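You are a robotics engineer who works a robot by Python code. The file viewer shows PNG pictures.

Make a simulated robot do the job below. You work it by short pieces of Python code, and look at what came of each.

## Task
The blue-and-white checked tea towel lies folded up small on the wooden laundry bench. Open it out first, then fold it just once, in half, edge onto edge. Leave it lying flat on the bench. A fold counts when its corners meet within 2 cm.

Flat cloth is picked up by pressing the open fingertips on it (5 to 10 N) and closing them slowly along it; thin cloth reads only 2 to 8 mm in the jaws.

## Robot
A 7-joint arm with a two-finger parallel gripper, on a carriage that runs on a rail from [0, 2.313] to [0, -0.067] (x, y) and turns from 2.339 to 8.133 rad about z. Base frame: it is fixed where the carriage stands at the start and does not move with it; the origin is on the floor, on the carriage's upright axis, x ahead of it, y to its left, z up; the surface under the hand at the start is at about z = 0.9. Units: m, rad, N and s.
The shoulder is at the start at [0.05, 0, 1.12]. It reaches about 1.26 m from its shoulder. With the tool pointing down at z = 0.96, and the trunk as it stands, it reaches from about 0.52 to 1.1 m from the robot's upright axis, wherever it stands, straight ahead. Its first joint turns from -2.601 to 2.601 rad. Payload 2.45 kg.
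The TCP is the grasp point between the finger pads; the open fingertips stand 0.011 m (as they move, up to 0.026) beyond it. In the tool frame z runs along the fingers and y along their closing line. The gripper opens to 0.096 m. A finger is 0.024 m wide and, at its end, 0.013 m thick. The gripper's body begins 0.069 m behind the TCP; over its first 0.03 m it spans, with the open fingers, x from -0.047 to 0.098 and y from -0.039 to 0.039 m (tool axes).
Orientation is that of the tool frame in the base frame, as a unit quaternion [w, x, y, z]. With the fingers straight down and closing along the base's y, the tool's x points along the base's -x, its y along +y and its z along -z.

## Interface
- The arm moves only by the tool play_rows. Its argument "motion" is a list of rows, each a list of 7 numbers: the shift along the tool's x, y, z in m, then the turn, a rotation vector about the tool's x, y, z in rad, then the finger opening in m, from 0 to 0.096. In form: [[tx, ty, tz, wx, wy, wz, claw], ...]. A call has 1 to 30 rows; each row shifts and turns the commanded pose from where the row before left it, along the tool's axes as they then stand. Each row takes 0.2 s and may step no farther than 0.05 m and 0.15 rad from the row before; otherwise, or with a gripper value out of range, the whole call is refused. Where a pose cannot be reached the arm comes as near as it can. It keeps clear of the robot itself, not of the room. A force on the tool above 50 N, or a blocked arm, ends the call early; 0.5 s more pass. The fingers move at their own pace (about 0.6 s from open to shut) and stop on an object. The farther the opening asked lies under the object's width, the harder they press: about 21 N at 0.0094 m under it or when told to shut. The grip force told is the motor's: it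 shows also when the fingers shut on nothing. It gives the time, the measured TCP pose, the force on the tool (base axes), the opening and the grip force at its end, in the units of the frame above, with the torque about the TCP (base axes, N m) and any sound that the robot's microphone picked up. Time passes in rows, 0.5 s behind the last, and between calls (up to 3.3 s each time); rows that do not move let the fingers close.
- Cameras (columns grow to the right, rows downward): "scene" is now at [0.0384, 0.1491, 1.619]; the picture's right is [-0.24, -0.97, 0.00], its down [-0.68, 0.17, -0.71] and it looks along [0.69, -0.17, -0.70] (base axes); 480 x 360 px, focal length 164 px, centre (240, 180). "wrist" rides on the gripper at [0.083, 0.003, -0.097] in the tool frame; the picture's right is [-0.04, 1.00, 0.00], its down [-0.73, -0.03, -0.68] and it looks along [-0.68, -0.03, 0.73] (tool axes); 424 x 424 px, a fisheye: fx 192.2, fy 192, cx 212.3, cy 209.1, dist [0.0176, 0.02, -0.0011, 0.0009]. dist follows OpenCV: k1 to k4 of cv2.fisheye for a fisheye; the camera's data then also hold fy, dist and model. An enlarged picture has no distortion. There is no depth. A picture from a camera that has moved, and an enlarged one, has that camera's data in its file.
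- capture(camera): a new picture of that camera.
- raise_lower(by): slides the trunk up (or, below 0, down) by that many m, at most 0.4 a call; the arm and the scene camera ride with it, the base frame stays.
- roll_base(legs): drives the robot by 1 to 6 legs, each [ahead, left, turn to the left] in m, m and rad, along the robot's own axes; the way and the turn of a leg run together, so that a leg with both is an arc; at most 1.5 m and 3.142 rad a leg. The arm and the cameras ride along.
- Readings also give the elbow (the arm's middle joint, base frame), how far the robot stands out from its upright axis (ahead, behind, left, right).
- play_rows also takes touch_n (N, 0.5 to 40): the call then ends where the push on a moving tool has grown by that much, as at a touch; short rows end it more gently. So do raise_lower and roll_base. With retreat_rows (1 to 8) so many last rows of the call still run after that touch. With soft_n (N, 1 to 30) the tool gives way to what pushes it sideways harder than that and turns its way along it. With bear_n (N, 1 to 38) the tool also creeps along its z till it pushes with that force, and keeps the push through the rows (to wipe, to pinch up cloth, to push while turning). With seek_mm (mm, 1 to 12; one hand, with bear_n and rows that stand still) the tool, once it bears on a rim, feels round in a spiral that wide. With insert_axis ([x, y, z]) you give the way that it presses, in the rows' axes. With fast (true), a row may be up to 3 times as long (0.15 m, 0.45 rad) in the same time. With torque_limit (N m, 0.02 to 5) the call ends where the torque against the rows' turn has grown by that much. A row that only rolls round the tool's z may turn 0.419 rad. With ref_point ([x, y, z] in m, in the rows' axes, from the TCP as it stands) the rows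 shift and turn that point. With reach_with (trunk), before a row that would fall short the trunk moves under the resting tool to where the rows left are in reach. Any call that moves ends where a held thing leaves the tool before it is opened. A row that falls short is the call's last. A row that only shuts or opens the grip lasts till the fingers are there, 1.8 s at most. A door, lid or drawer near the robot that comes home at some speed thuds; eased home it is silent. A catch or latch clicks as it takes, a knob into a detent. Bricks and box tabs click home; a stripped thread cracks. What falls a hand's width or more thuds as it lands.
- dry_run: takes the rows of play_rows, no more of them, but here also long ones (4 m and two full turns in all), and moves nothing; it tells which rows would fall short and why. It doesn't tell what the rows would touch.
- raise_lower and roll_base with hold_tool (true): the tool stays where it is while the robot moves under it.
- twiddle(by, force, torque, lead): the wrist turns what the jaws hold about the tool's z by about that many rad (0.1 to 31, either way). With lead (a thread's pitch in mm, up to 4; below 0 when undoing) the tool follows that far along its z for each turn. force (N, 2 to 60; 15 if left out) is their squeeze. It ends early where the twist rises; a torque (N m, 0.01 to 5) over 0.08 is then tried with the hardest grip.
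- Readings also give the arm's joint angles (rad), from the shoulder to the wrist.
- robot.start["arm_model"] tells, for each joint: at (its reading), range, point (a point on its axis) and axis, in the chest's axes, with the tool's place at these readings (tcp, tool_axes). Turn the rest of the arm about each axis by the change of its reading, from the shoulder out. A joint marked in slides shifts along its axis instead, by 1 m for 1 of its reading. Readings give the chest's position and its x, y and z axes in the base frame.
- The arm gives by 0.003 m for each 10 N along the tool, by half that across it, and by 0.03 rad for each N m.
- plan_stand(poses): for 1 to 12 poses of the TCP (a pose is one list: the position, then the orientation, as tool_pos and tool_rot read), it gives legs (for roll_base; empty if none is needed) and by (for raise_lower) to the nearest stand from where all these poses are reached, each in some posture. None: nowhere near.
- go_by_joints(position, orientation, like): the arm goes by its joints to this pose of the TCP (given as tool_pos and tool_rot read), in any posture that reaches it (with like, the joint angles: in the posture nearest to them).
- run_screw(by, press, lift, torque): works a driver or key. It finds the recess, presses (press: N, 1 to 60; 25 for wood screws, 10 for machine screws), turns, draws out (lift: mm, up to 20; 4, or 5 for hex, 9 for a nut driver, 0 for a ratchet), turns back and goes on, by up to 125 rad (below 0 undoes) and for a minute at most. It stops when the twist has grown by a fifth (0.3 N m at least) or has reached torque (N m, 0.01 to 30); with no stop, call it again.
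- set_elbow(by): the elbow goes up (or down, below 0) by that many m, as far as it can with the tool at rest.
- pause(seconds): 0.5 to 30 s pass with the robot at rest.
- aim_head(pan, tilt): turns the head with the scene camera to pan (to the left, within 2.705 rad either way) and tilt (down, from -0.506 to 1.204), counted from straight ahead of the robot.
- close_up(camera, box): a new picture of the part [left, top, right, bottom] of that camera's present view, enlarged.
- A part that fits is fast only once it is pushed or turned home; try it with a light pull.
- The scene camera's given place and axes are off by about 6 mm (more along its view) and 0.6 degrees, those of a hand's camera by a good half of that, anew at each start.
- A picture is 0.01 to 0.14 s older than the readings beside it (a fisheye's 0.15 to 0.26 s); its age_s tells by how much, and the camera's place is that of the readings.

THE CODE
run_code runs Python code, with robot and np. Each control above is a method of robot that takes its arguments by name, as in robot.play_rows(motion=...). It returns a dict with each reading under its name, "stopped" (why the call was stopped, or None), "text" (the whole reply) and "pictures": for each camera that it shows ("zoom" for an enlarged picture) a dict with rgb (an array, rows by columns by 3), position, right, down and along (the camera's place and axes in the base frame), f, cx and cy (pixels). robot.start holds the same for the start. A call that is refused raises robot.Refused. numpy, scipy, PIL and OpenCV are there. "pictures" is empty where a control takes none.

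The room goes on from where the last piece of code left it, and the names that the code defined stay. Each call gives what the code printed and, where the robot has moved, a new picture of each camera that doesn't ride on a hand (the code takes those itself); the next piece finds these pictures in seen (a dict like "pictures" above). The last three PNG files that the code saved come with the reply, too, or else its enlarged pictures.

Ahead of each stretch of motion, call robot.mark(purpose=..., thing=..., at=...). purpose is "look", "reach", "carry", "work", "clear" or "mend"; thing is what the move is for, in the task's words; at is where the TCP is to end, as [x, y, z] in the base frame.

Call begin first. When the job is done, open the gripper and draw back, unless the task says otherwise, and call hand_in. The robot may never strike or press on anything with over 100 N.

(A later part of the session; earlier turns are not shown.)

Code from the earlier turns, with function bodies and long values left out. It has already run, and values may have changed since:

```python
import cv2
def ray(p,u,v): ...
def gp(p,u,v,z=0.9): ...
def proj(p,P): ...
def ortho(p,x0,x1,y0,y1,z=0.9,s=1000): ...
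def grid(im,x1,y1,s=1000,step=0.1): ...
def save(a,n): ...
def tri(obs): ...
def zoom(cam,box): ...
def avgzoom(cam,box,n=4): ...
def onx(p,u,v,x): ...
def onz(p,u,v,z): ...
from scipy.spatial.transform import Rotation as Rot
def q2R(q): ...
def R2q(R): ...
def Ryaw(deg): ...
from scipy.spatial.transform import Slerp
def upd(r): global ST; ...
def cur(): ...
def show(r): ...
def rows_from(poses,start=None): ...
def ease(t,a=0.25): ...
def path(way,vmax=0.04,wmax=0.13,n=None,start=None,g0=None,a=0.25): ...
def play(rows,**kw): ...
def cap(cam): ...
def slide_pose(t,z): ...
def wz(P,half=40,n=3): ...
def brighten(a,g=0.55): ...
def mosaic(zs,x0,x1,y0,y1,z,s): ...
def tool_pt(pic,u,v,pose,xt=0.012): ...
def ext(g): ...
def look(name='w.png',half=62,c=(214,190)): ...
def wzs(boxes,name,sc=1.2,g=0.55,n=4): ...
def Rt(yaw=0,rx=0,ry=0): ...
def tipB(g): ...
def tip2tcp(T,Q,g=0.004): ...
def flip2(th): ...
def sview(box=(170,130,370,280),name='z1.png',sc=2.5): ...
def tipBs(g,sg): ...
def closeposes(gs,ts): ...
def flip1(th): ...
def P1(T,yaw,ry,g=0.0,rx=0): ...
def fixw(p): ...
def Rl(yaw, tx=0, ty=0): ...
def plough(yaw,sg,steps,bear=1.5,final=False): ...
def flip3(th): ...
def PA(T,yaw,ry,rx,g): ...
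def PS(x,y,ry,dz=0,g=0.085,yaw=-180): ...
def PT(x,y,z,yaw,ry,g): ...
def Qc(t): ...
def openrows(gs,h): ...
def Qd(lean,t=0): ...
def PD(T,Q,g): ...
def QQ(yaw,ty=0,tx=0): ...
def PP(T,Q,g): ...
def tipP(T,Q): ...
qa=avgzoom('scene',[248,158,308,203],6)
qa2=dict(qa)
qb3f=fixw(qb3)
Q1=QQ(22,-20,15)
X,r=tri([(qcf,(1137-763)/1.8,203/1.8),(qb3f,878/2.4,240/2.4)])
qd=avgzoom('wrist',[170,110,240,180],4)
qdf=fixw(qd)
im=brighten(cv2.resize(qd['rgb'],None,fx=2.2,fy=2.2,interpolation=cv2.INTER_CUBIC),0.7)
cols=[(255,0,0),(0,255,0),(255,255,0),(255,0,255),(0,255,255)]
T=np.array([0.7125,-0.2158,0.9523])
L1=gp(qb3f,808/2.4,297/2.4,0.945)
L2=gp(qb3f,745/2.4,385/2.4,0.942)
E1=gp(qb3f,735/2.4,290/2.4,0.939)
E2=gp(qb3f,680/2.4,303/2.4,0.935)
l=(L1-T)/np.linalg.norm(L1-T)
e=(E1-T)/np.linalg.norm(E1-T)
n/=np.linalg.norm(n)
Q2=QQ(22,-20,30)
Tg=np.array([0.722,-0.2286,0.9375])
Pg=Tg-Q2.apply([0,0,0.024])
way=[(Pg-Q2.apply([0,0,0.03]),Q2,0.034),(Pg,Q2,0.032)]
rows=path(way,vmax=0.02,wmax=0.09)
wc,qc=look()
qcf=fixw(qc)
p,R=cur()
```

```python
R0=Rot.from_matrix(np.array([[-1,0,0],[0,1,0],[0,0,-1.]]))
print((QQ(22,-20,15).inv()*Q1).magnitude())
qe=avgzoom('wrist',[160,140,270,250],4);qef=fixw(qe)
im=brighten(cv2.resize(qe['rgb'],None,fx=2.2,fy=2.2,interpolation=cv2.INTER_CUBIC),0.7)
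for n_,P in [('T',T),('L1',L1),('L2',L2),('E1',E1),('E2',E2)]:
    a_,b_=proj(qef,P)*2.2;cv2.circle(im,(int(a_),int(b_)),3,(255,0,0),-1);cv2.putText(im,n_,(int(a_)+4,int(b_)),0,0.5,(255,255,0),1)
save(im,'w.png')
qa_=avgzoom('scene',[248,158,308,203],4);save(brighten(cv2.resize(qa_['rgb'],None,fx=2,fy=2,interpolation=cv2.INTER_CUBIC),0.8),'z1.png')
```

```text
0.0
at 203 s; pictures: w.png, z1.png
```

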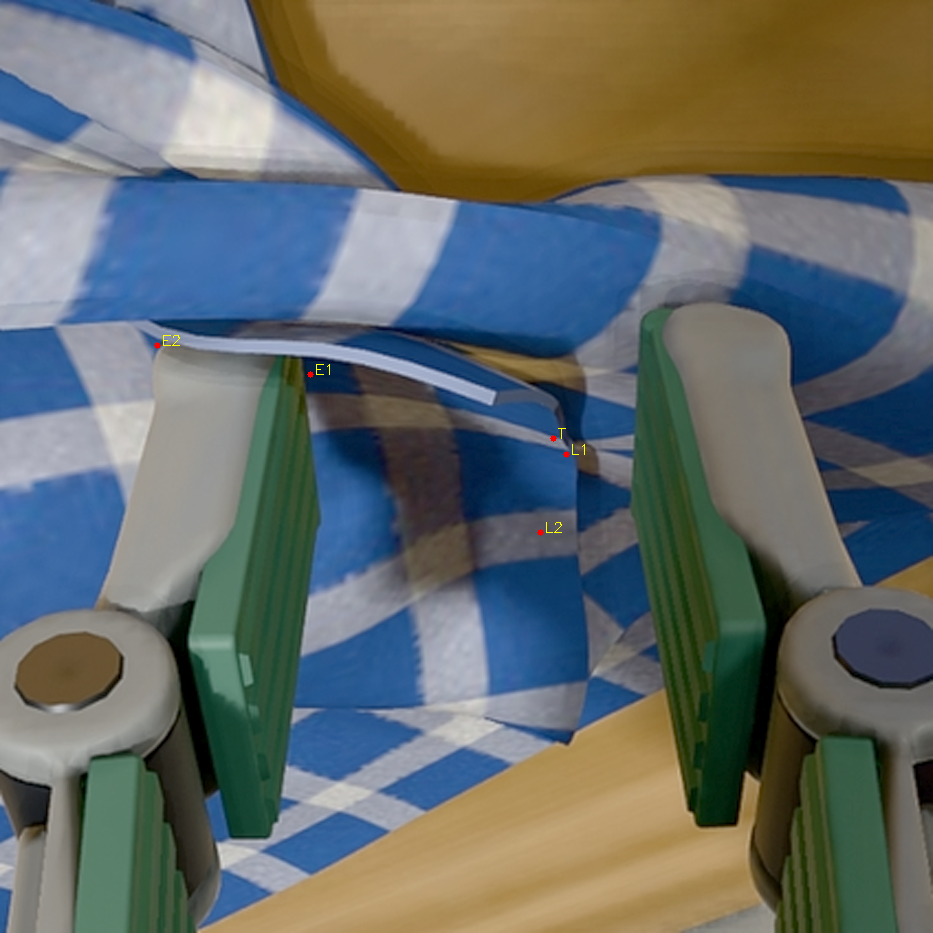

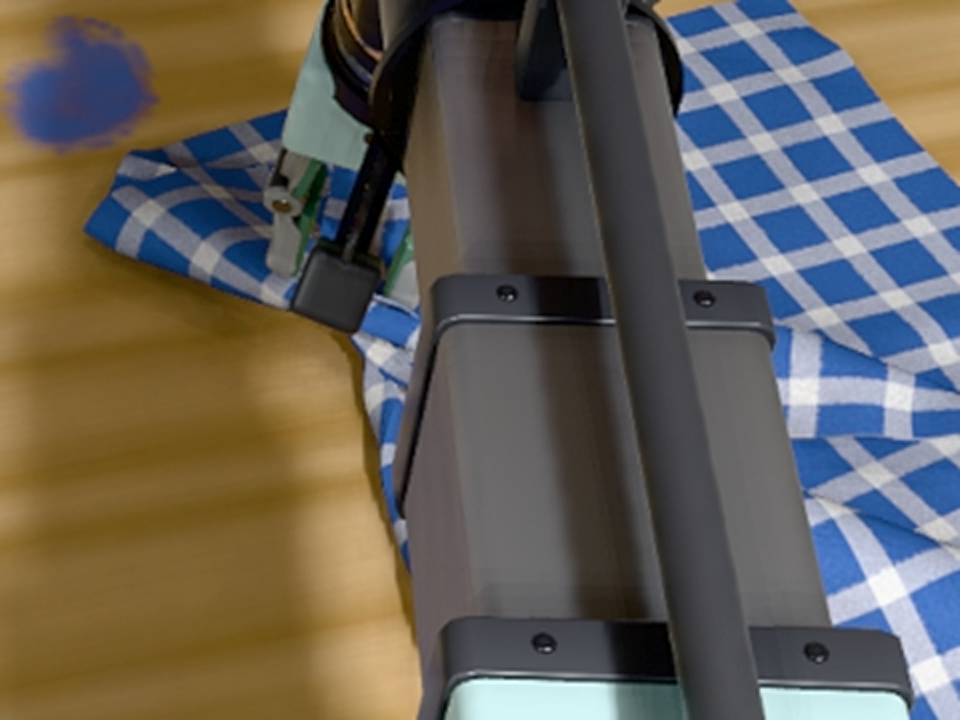

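```python
Q2=QQ(22,-20,30);print(Q2.as_matrix().round(2))
Pg=Tg-Q2.apply([0,0,0.024])
pc,Rc=cur()
Qm=Slerp([0,1],Rot.concatenate([Rc,Q2]))(0.35)
Tm=Tg+np.array([-0.001,0.004,0.017])
way=[(Tm-Qm.apply([0,0,0.024]),Qm,0.04),(Pg-Q2.apply([0,0,0.022]),Q2,0.04)]
rows=path(way,vmax=0.02,wmax=0.13);print(len(rows))
robot.mark(purpose='mend',thing='second corner of the tea towel',at=[float(x) for x in Pg])
play(rows)
wc,qc=look();wcf=fixw(wc);qcf=fixw(qc)
p,R=cur();print(R.inv().apply(T-p).round(4), proj(qcf,T)*1.8+[763,0])
```

```text
[[-0.87 -0.17  0.46]
 [-0.35  0.87 -0.35]
 [-0.34 -0.47 -0.81]]
11
{'stopped': None, 'time': 205.1, 'tool_pos': [0.6996, -0.2137, 0.973], 'tool_rot': [0.212, -0.136, 0.943, -0.218], 'force': [-0.2, -0.2, -0.5], 'ft_torque': [0.03, -0.02, 0.0], 'finger_gap': 0.0406, 'grip_force': 0.1, 'joint angles': [0.188, 1.623, 0.052, 0.051, -0.298, -1.077, -0.41]}
[-0.0035  0.0058  0.0235] [1191.83824498  398.41108509]
at 205 s; pictures: scene, w.png
```

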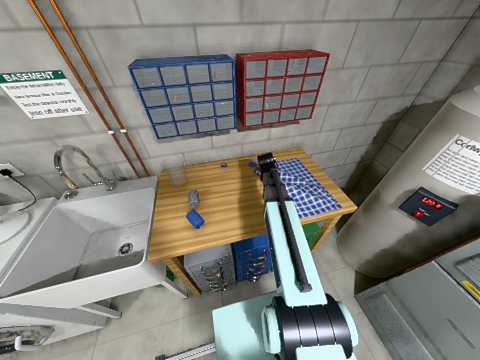

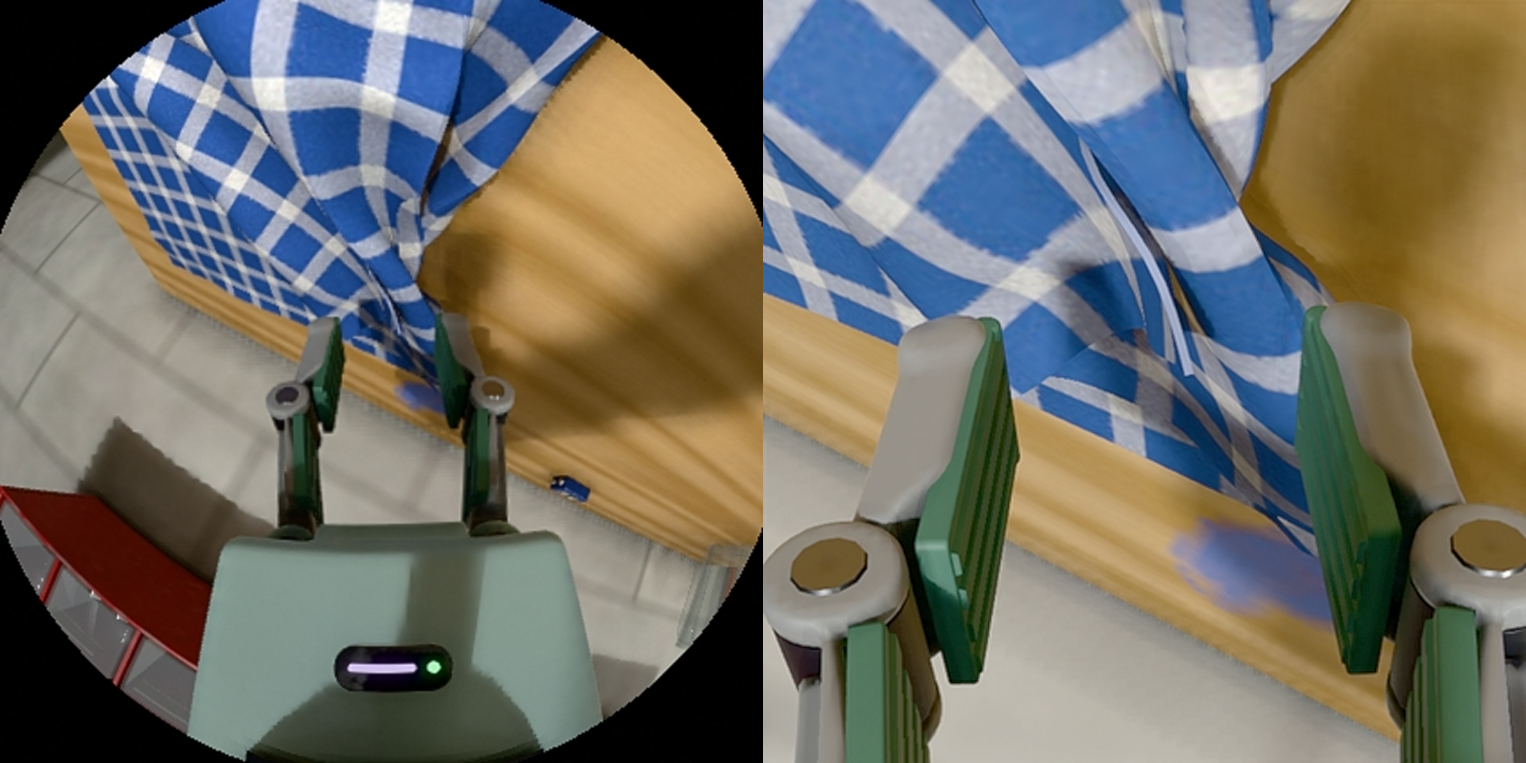

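```python
robot.mark(purpose='reach',thing='second corner of the tea towel',at=[float(x) for x in Pg])
rows=path([(Pg+Q2.apply([0.001,0,0.0]),Q2,0.026)],vmax=0.012)+[[0,0,0,0,0,0,0.0]]
play(rows)
wc,qc=look();wcf=fixw(wc);qcf=fixw(qc)
```

```text
{'stopped': None, 'time': 206.7, 'tool_pos': [0.7111, -0.2198, 0.9565], 'tool_rot': [0.215, -0.139, 0.941, -0.22], 'force': [-0.5, -0.2, 0.2], 'ft_torque': [-0.01, 0.03, 0.02], 'finger_gap': 0.0026, 'grip_force': 21.3, 'joint angles': [0.199, 1.592, 0.056, 0.056, -0.297, -1.033, -0.419]}
at 207 s; pictures: scene, w.png
```

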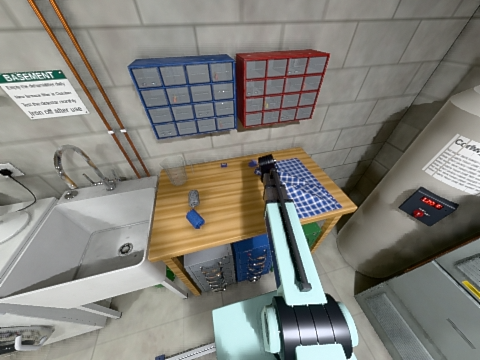

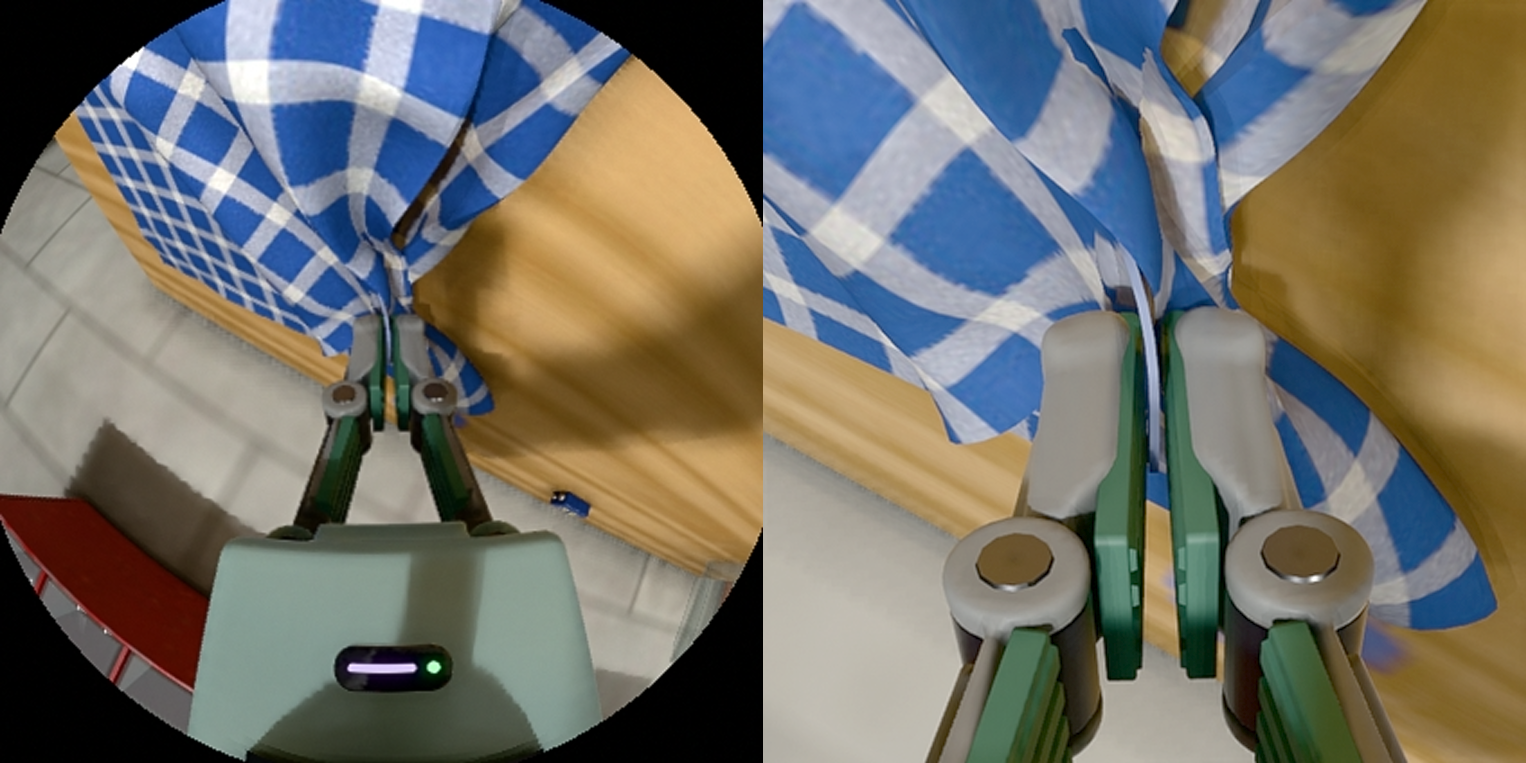

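```python
qs_=wzs([(214,180,30)],'w.png',sc=2.4,g=0.6,n=6)
qa_=avgzoom('scene',[248,158,308,203],4);save(brighten(cv2.resize(qa_['rgb'],None,fx=2,fy=2,interpolation=cv2.INTER_CUBIC),0.8),'z1.png')
```

```text
at 207 s; pictures: w.png, z1.png
```

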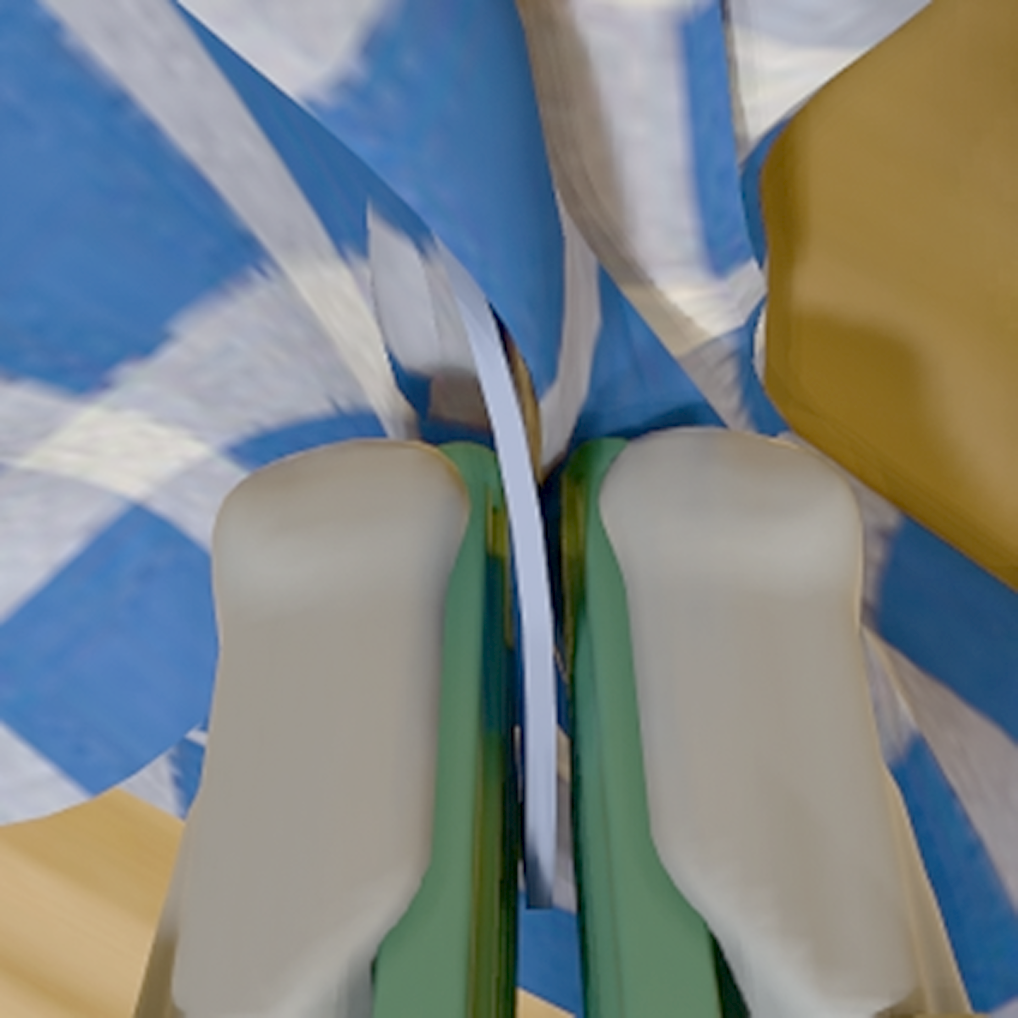

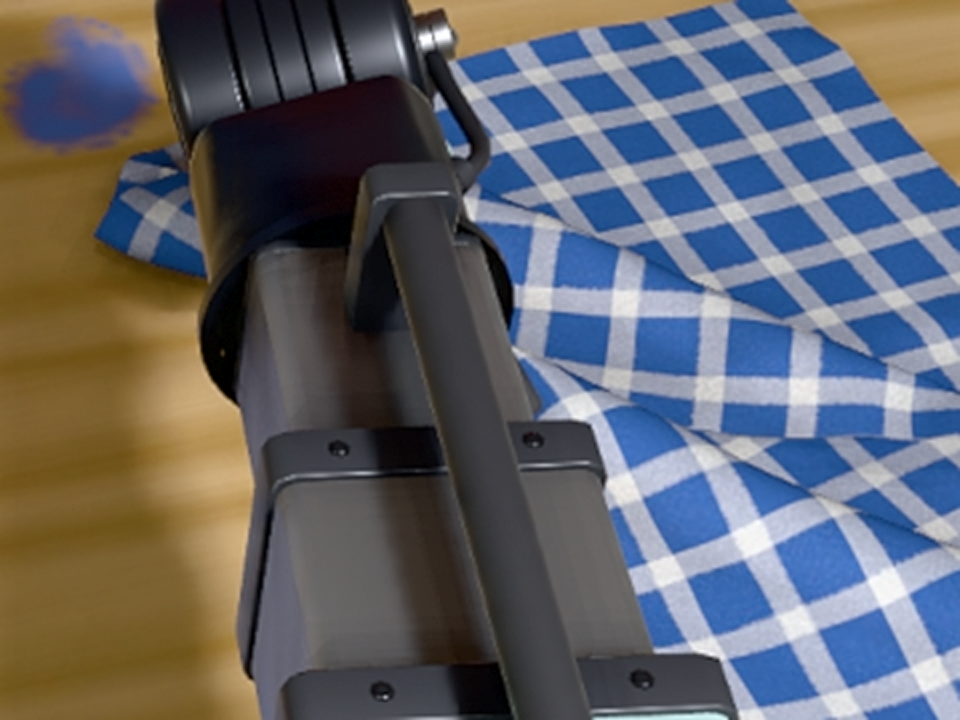

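```python
robot.mark(purpose='mend',thing='second corner of the tea towel',at=[float(x) for x in Pg-Q2.apply([0,0,0.007])])
rows=[[0,0,0,0,0,0,0.010],[0,-0.001,-0.0035,0,0,0,0.010],[0,-0.001,-0.0035,0,0,0,0.010],[0,0,0,0,0,0,0.010],[0,0,0,0,0,0,0.0]]
play(rows)
qs_=wzs([(214,180,30)],'w.png',sc=2.4,g=0.6,n=4)
```

```text
{'stopped': None, 'time': 208.4, 'tool_pos': [0.7078, -0.2187, 0.9636], 'tool_rot': [0.215, -0.139, 0.941, -0.22], 'force': [-0.2, -0.5, 0.0], 'ft_torque': [0.02, -0.01, -0.01], 'finger_gap': 0.0019, 'grip_force': 21.2, 'joint angles': [0.199, 1.604, 0.054, 0.054, -0.295, -1.045, -0.422]}
at 208 s; pictures: scene, w.png
```

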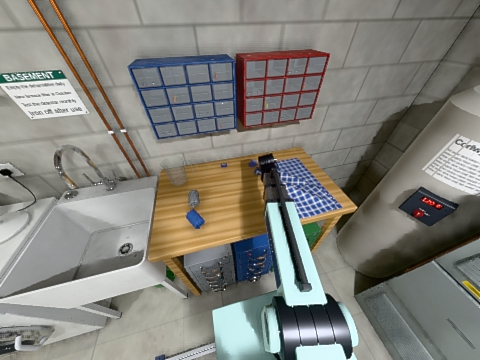

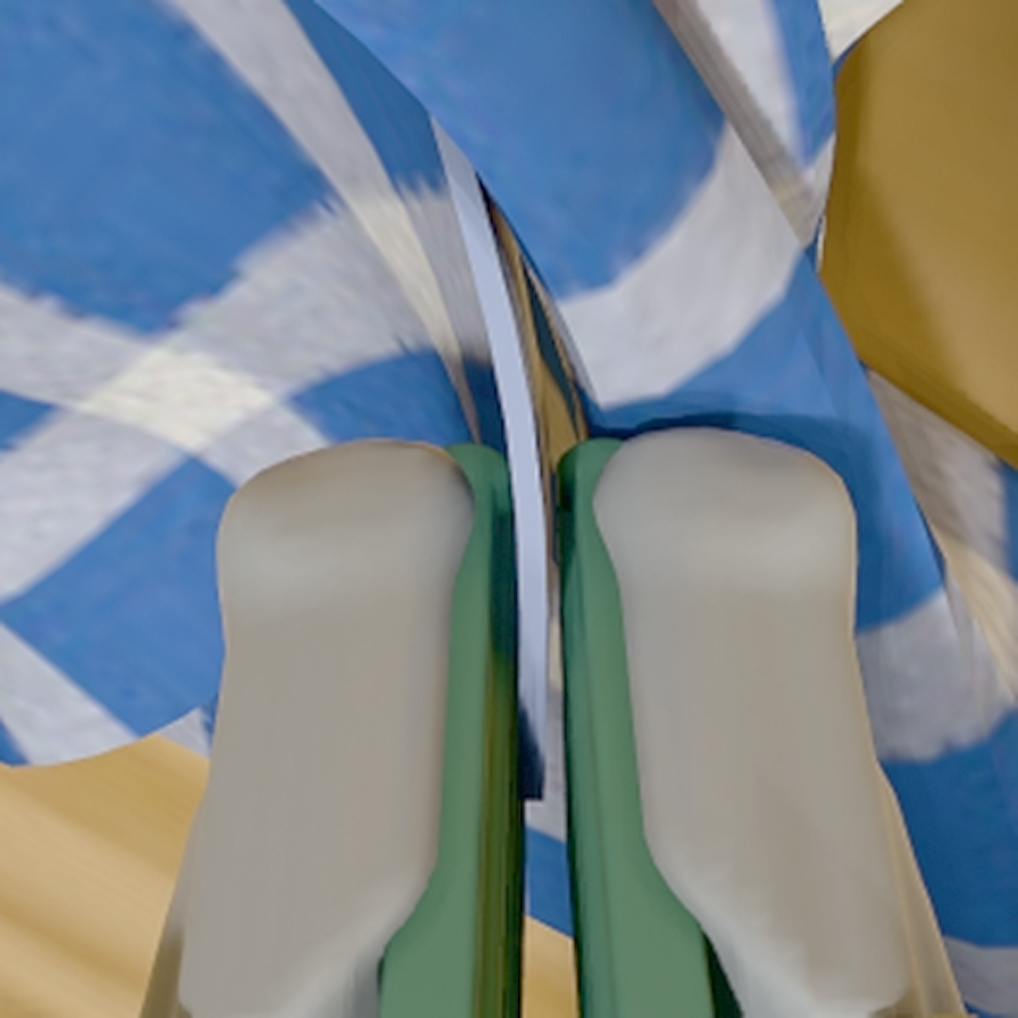

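```python
def intool(pic,u,v):
    pp,RR=cur();pf=fixw(pic);o=RR.inv().apply(pf['position']-pp);d=RR.inv().apply(ray(pf,u,v));return o,d
o_,d_=intool(qs_[0],533/2.4,798/2.4)
print('cam',o_.round(4),'dir',d_.round(3))
for xx in [-0.012,-0.008,-0.004,0,0.004]: print((o_+d_*(xx-o_[0])/d_[0]).round(4))
o_,d_=intool(qs_[0],535/2.4,445/2.4);print('fingertip edge',(o_+d_*(0.012-o_[0])/d_[0]).round(4))
W=[((0.735,-0.255,1.02),QQ(18,-20,12)),((0.765,-0.34,1.055),QQ(10,-20,-14)),((0.815,-0.425,1.005),QQ(6,-18,-34)),((0.858,-0.468,0.945),QQ(8,-4,-40))]
way=[tipP(a_,b_) for a_,b_ in W]
rows=path(way,vmax=0.028,wmax=0.1,g0=0.0);print(len(rows))
def walk(rows):
    pp,RR=cur();out=[]
    for r_ in rows:
        pp=pp+RR.apply(r_[:3]);RR=RR*Rot.from_rotvec(r_[3:6]);out.append((pp,RR))
    return out
def cabdist(P):
    lo=np.array([0.82,-0.51,1.197]);hi=np.array([1.0,0.34,1.5]);return np.linalg.norm(np.maximum(0,np.maximum(lo-P,P-hi)))
for pp,RR in walk(rows):
    w_=pp-RR.apply([0,0,0.217]);t_=pp+RR.apply([0,0,0.024])
    print(t_.round(3),w_.round(3),round(cabdist(w_),3),round(np.linalg.norm(t_-[0.44,-0.49,0.9]),3),round(np.linalg.norm(t_-[0.85,-0.17,0.9]),3))
Qf=QQ(10,0,-40)
print(robot.dry_run(motion=rows+rows_from([tipP((0.868,-0.48,0.917),Qf)],walk(rows)[-1]))['text'][:500])
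```

```text
cam [ 0.0877 -0.0003 -0.0963] dir [-0.632 -0.008  0.775]
[-0.012  -0.0014  0.026 ]
[-0.008  -0.0014  0.0211]
[-0.004  -0.0014  0.0162]
[ 0.     -0.0013  0.0113]
[ 0.004  -0.0013  0.0064]
fingertip edge [ 0.012  -0.0008  0.0211]
20
[ 0.719 -0.228  0.947] [ 0.608 -0.144  1.144] 0.219 0.386 0.15
[ 0.721 -0.229  0.956] [ 0.611 -0.151  1.156] 0.213 0.387 0.153
[ 0.723 -0.232  0.971] [ 0.616 -0.164  1.176] 0.205 0.389 0.158
[ 0.727 -0.238  0.99 ] [ 0.624 -0.184  1.201] 0.196 0.392 0.167
[ 0.731 -0.247  1.01 ] [ 0.635 -0.211  1.227] 0.185 0.395 0.179
[ 0.737 -0.259  1.024] [ 0.647 -0.244  1.247] 0.173 0.396 0.19
[ 0.743 -0.276  1.036] [ 0.658 -0.283  1.261] 0.162 0.395 0.203
[ 0.75  -0.297  1.045] [ 0.67  -0.326  1.271] 0.15 0.393 0.218
[ 0.757 -0.319  1.052] [ 0.683 -0.37   1.276] 0.137 0.391 0.233
[ 0.765 -0.34   1.055] [ 0.697 -0.412  1.275] 0.123 0.39 0.245
[ 0.775 -0.361  1.051] [ 0.711 -0.45   1.266] 0.109 0.389 0.255
[ 0.786 -0.382  1.039] [ 0.728 -0.488  1.248] 0.092 0.388 0.262
[ 0.799 -0.403  1.024] [ 0.745 -0.524  1.226] 0.076 0.389 0.269
[ 0.812 -0.421  1.009] [ 0.763 -0.557  1.201] 0.074 0.393 0.276
[ 0.824 -0.436  0.993] [ 0.79  -0.581  1.183] 0.078 0.399 0.283
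[ 0.836 -0.449  0.977] [ 0.817 -0.598  1.166] 0.093 0.405 0.29
[ 0.845 -0.458  0.963] [ 0.839 -0.61   1.151] 0.11 0.411 0.295
[ 0.852 -0.464  0.953] [ 0.854 -0.617  1.139] 0.122 0.417 0.299
[ 0.857 -0.467  0.947] [ 0.864 -0.622  1.132] 0.129 0.42 0.301
[ 0.858 -0.468  0.945] [ 0.867 -0.623  1.129] 0.132 0.421 0.301
every row is in reach
at 208 s; pictures: scene
```

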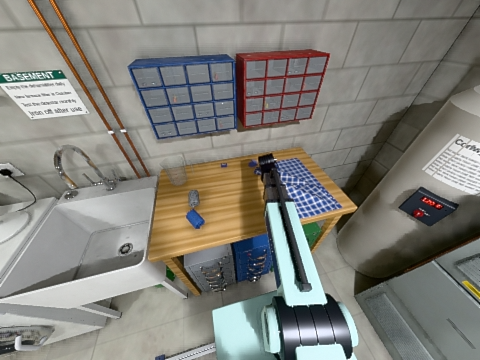

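```python
W=[((0.733,-0.255,1.02),QQ(18,-20,12)),((0.755,-0.34,1.055),QQ(10,-21,-15)),((0.802,-0.43,1.0),QQ(4,-20,-36)),((0.858,-0.468,0.945),QQ(8,-4,-40))]
way=[tipP(a_,b_) for a_,b_ in W]
rows=path(way,vmax=0.026,wmax=0.095,g0=0.0);print(len(rows),min(cabdist(pp-RR.apply([0,0,0.217])) for pp,RR in walk(rows)))
robot.mark(purpose='work',thing='tea towel: fold the second corner onto the far right corner',at=[float(x) for x in way[-1][0]])
play(rows)
wc,qc=look();wcf=fixw(wc);qcf=fixw(qc)
sview([230,140,370,245])
```

```text
22 0.09726531124587469
{'stopped': None, 'time': 213.2, 'tool_pos': [0.8581, -0.4819, 0.9627], 'tool_rot': [0.008, -0.076, 0.937, 0.341], 'force': [-0.7, -0.3, -0.5], 'ft_torque': [-0.02, 0.0, 0.02], 'finger_gap': 0.0019, 'grip_force': 20.6, 'joint angles': [0.625, 1.578, 0.274, 0.274, 0.578, -1.997, -0.661]}
at 213 s; pictures: scene, w.png, z1.png
```

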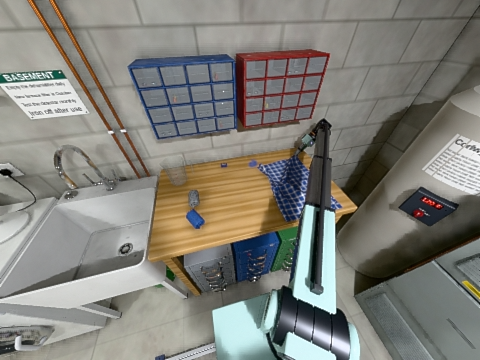

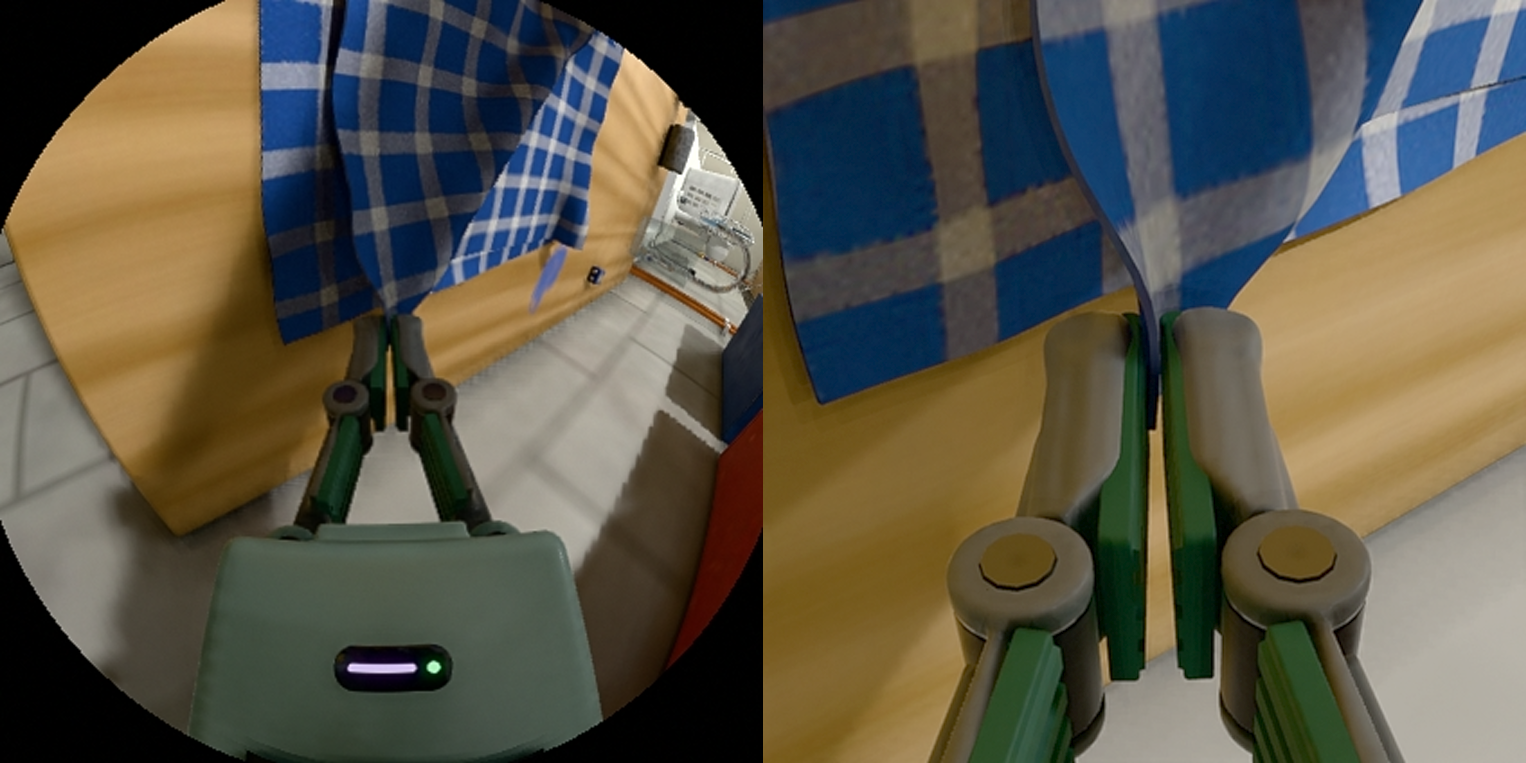

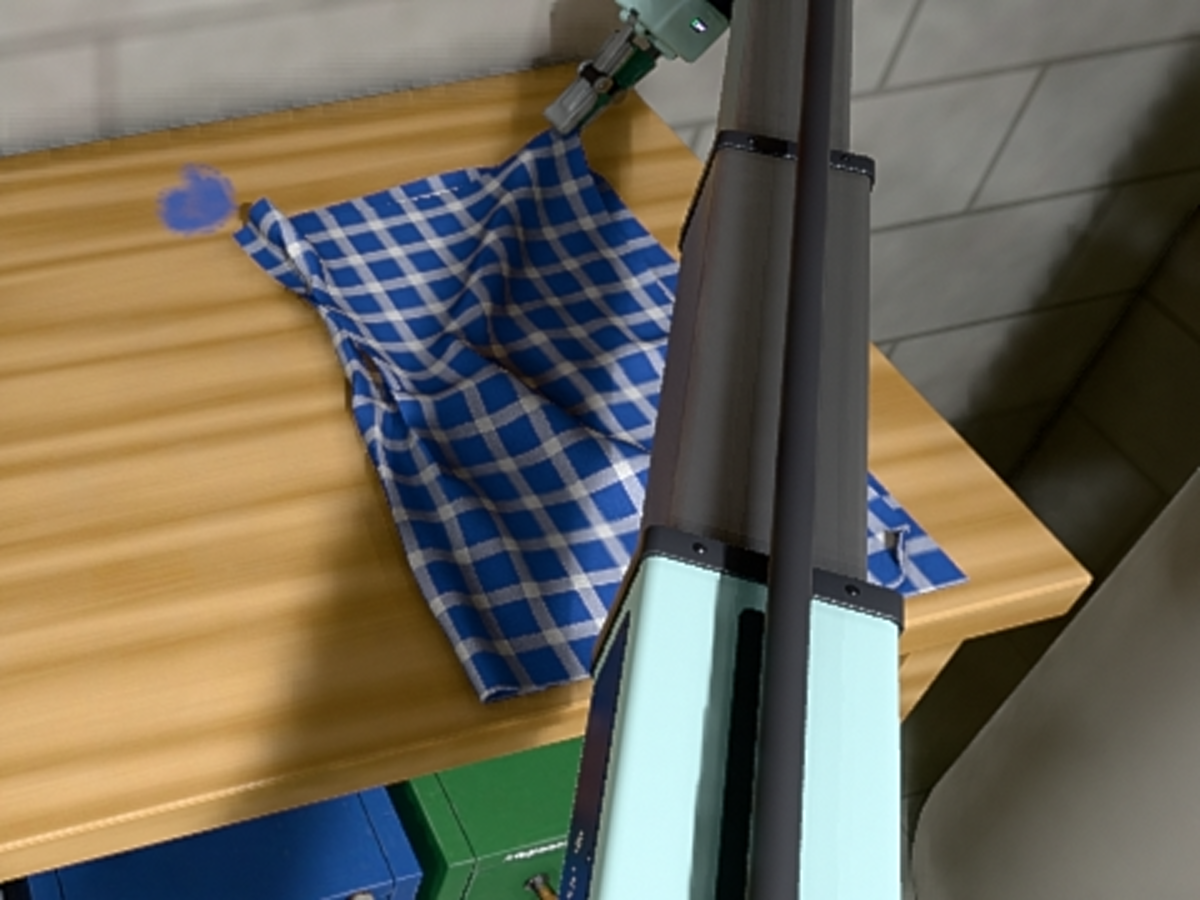

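```python
print('bottom far right',gp(qcf,(820-763)/1.8,403/1.8,0.901).round(4))
qs=avgzoom('scene',[245,150,325,210],5);qs2=dict(qs);qs2['position']=qs['position']+np.array([0.012,0.022,0])
save(brighten(cv2.resize(qs['rgb'],None,fx=2.6,fy=2.6,interpolation=cv2.INTER_CUBIC),0.7),'z1.png')
qw=avgzoom('wrist',[215,0,375,160],4);qwf=fixw(qw)
save(brighten(cv2.resize(qw['rgb'],None,fx=2.4,fy=2.4,interpolation=cv2.INTER_CUBIC),0.7),'w.png')
save(grid(brighten(ortho(wcf,0.62,0.95,-0.56,-0.1,0.903,2200),0.7),0.95,-0.1,2200,0.05),'o.png')
```

```text
bottom far right [ 0.8767 -0.4963  0.901 ]
at 213 s; pictures: z1.png, w.png, o.png
```

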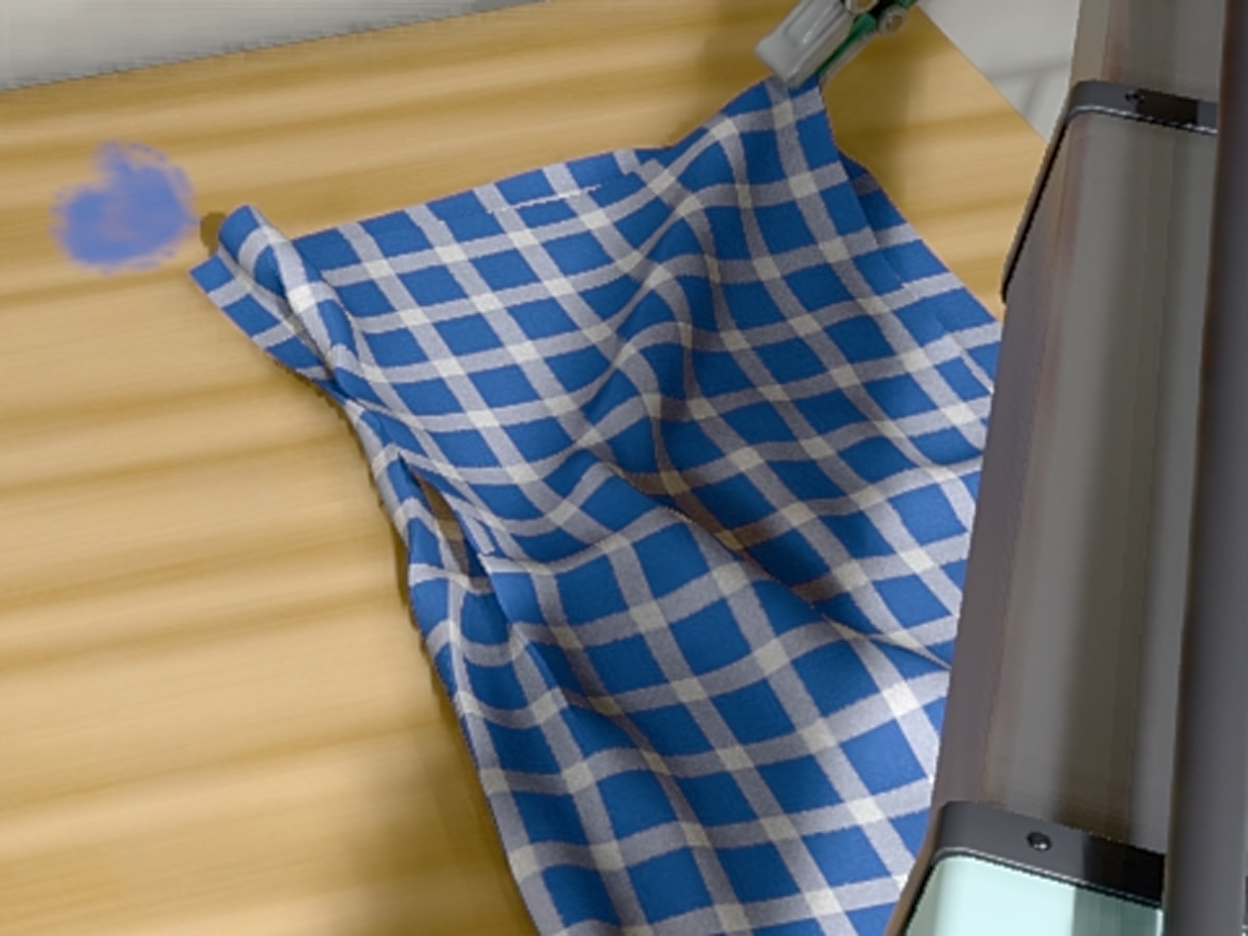

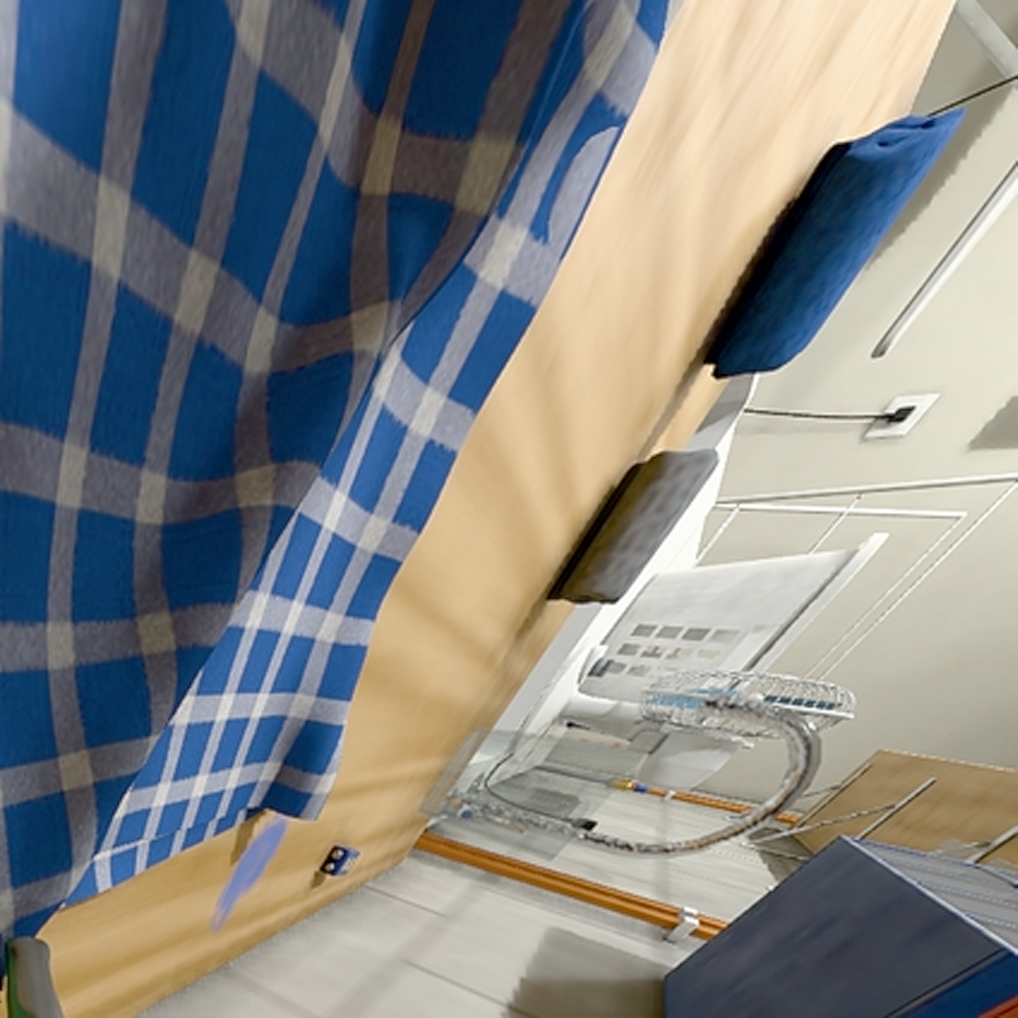

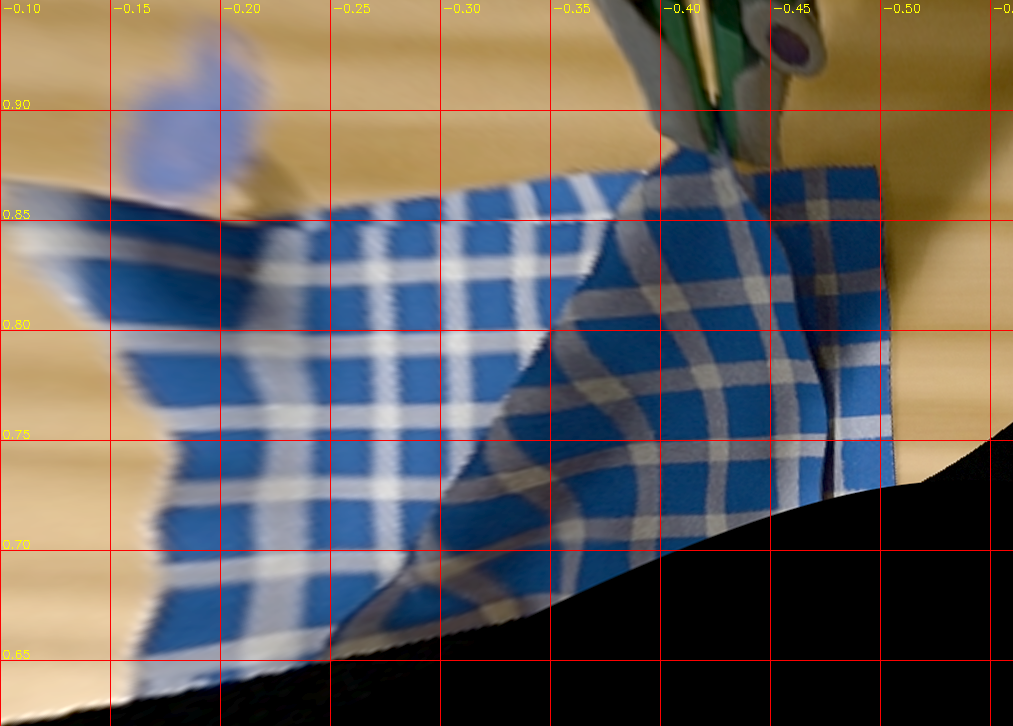

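```python
Qf=QQ(10,0,-40)
way=[tipP((0.866,-0.474,0.926),QQ(9,-2,-40)),tipP((0.877,-0.484,0.918),Qf)]
rows=path(way,vmax=0.008,wmax=0.05,g0=0.0);print(len(rows))
robot.mark(purpose='work',thing='tea towel: fold the second corner onto the far right corner',at=[float(x) for x in way[-1][0]])
play(rows)
wc,qc=look();wcf=fixw(wc);qcf=fixw(qc)
qs=avgzoom('scene',[245,150,335,220],5);save(brighten(cv2.resize(qs['rgb'],None,fx=2.6,fy=2.6,interpolation=cv2.INTER_CUBIC),0.7),'z1.png')
```

```text
7
{'stopped': None, 'time': 215.4, 'tool_pos': [0.8805, -0.4994, 0.9345], 'tool_rot': [-0.018, -0.079, 0.939, 0.335], 'force': [-0.5, 0.5, 0.5], 'ft_torque': [-0.01, 0.01, 0.01], 'finger_gap': 0.0019, 'grip_force': 20.5, 'joint angles': [0.616, 1.553, 0.293, 0.293, 0.532, -2.005, -0.672]}
at 216 s; pictures: scene, w.png, z1.png
```

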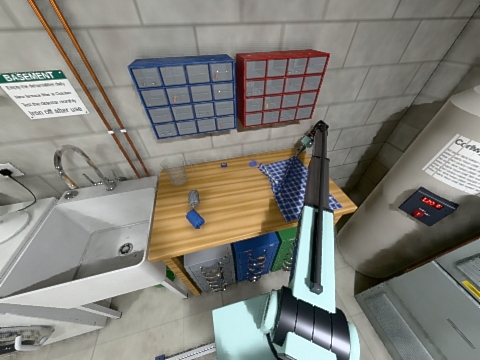

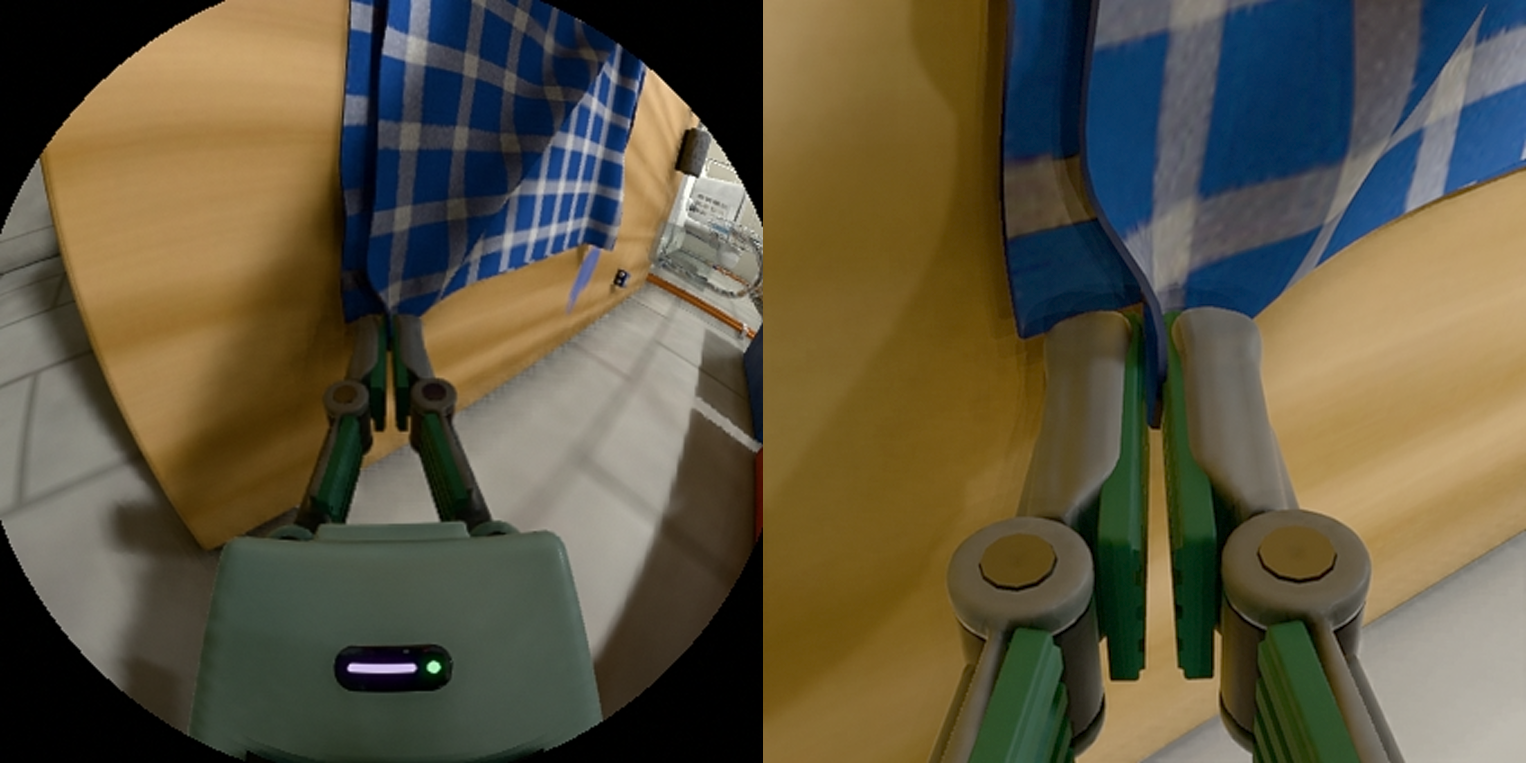

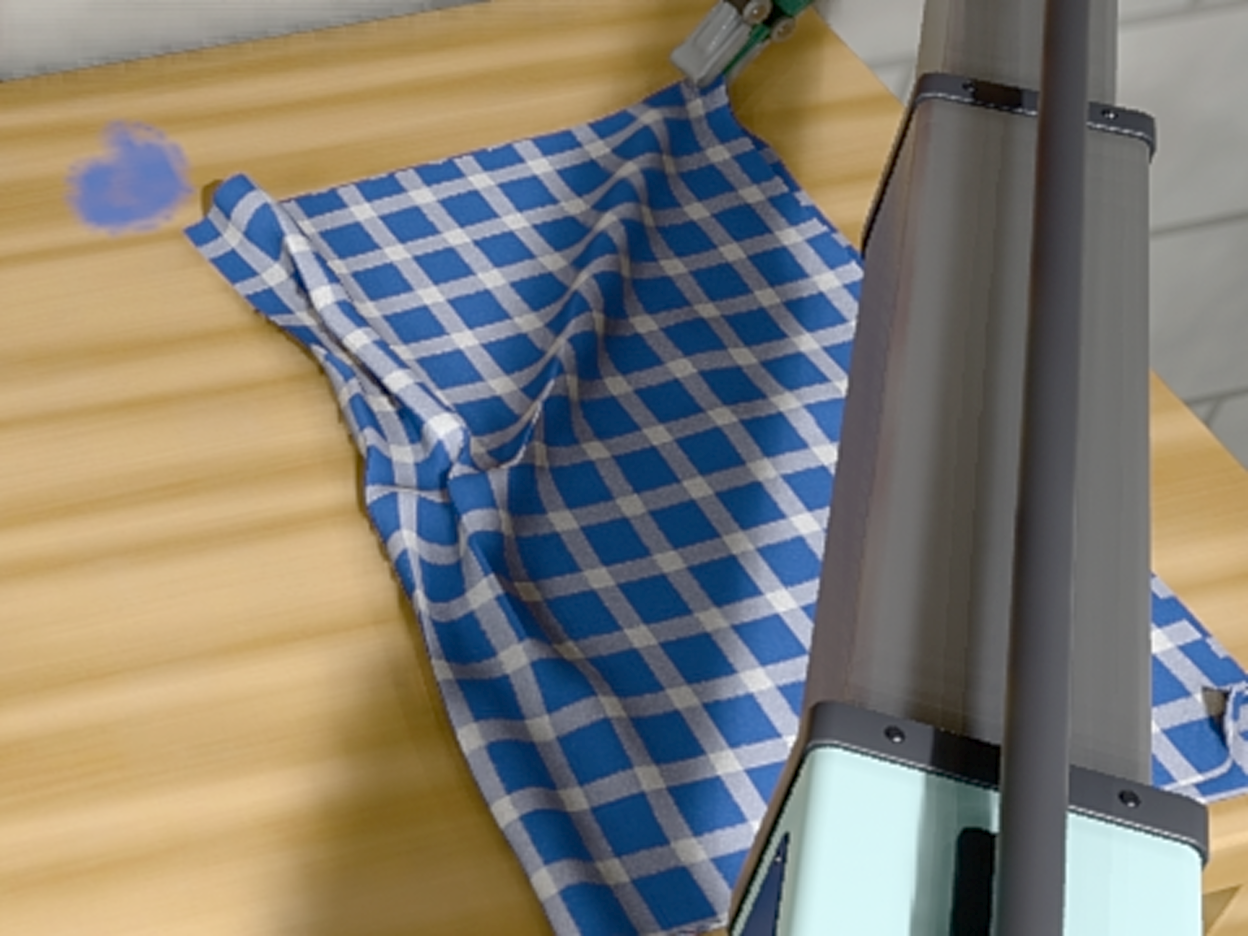

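```python
r_=robot.capture(camera='wrist');print({k:r_.get(k) for k in ('time','tool_pos','finger_gap')})
print(cur()[0])
print('bottom far right',gp(qcf,(1022-763)/1.8,337/1.8,0.901).round(4))
for u_,v_ in [(1003,150),(1007,20)]: print('bottom edge',gp(qcf,(u_-763)/1.8,v_/1.8,0.902).round(4))
for u_,v_ in [(1085,120),(1095,10)]:
    print('top edge',[gp(qcf,(u_-763)/1.8,v_/1.8,z_).round(4) for z_ in (0.903,0.906,0.909)])
save(grid(brighten(ortho(wcf,0.70,0.92,-0.54,-0.14,0.903,2800),0.7),0.92,-0.14,2800,0.05),'o.png')
qs=avgzoom('scene',[230,140,370,245],4);qs2=dict(qs);qs2['position']=qs['position']+np.array([0.012,0.018,0])
save(grid(ortho(qs2,0.38,0.95,-0.60,-0.05,0.905,1800),0.95,-0.05,1800,0.05),'z1.png')
```

```text
{'time': None, 'tool_pos': None, 'finger_gap': None}
[ 0.8805 -0.4994  0.9345]
bottom far right [ 0.8779 -0.4972  0.901 ]
bottom edge [ 0.8507 -0.5018  0.902 ]
bottom edge [ 0.836  -0.5017  0.902 ]
top edge [array([ 0.8483, -0.4904,  0.903 ]), array([ 0.847 , -0.4928,  0.906 ]), array([ 0.8458, -0.4952,  0.909 ])]
top edge [array([ 0.8355, -0.49  ,  0.903 ]), array([ 0.8346, -0.4924,  0.906 ]), array([ 0.8337, -0.4949,  0.909 ])]
at 216 s; pictures: o.png, z1.png
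```

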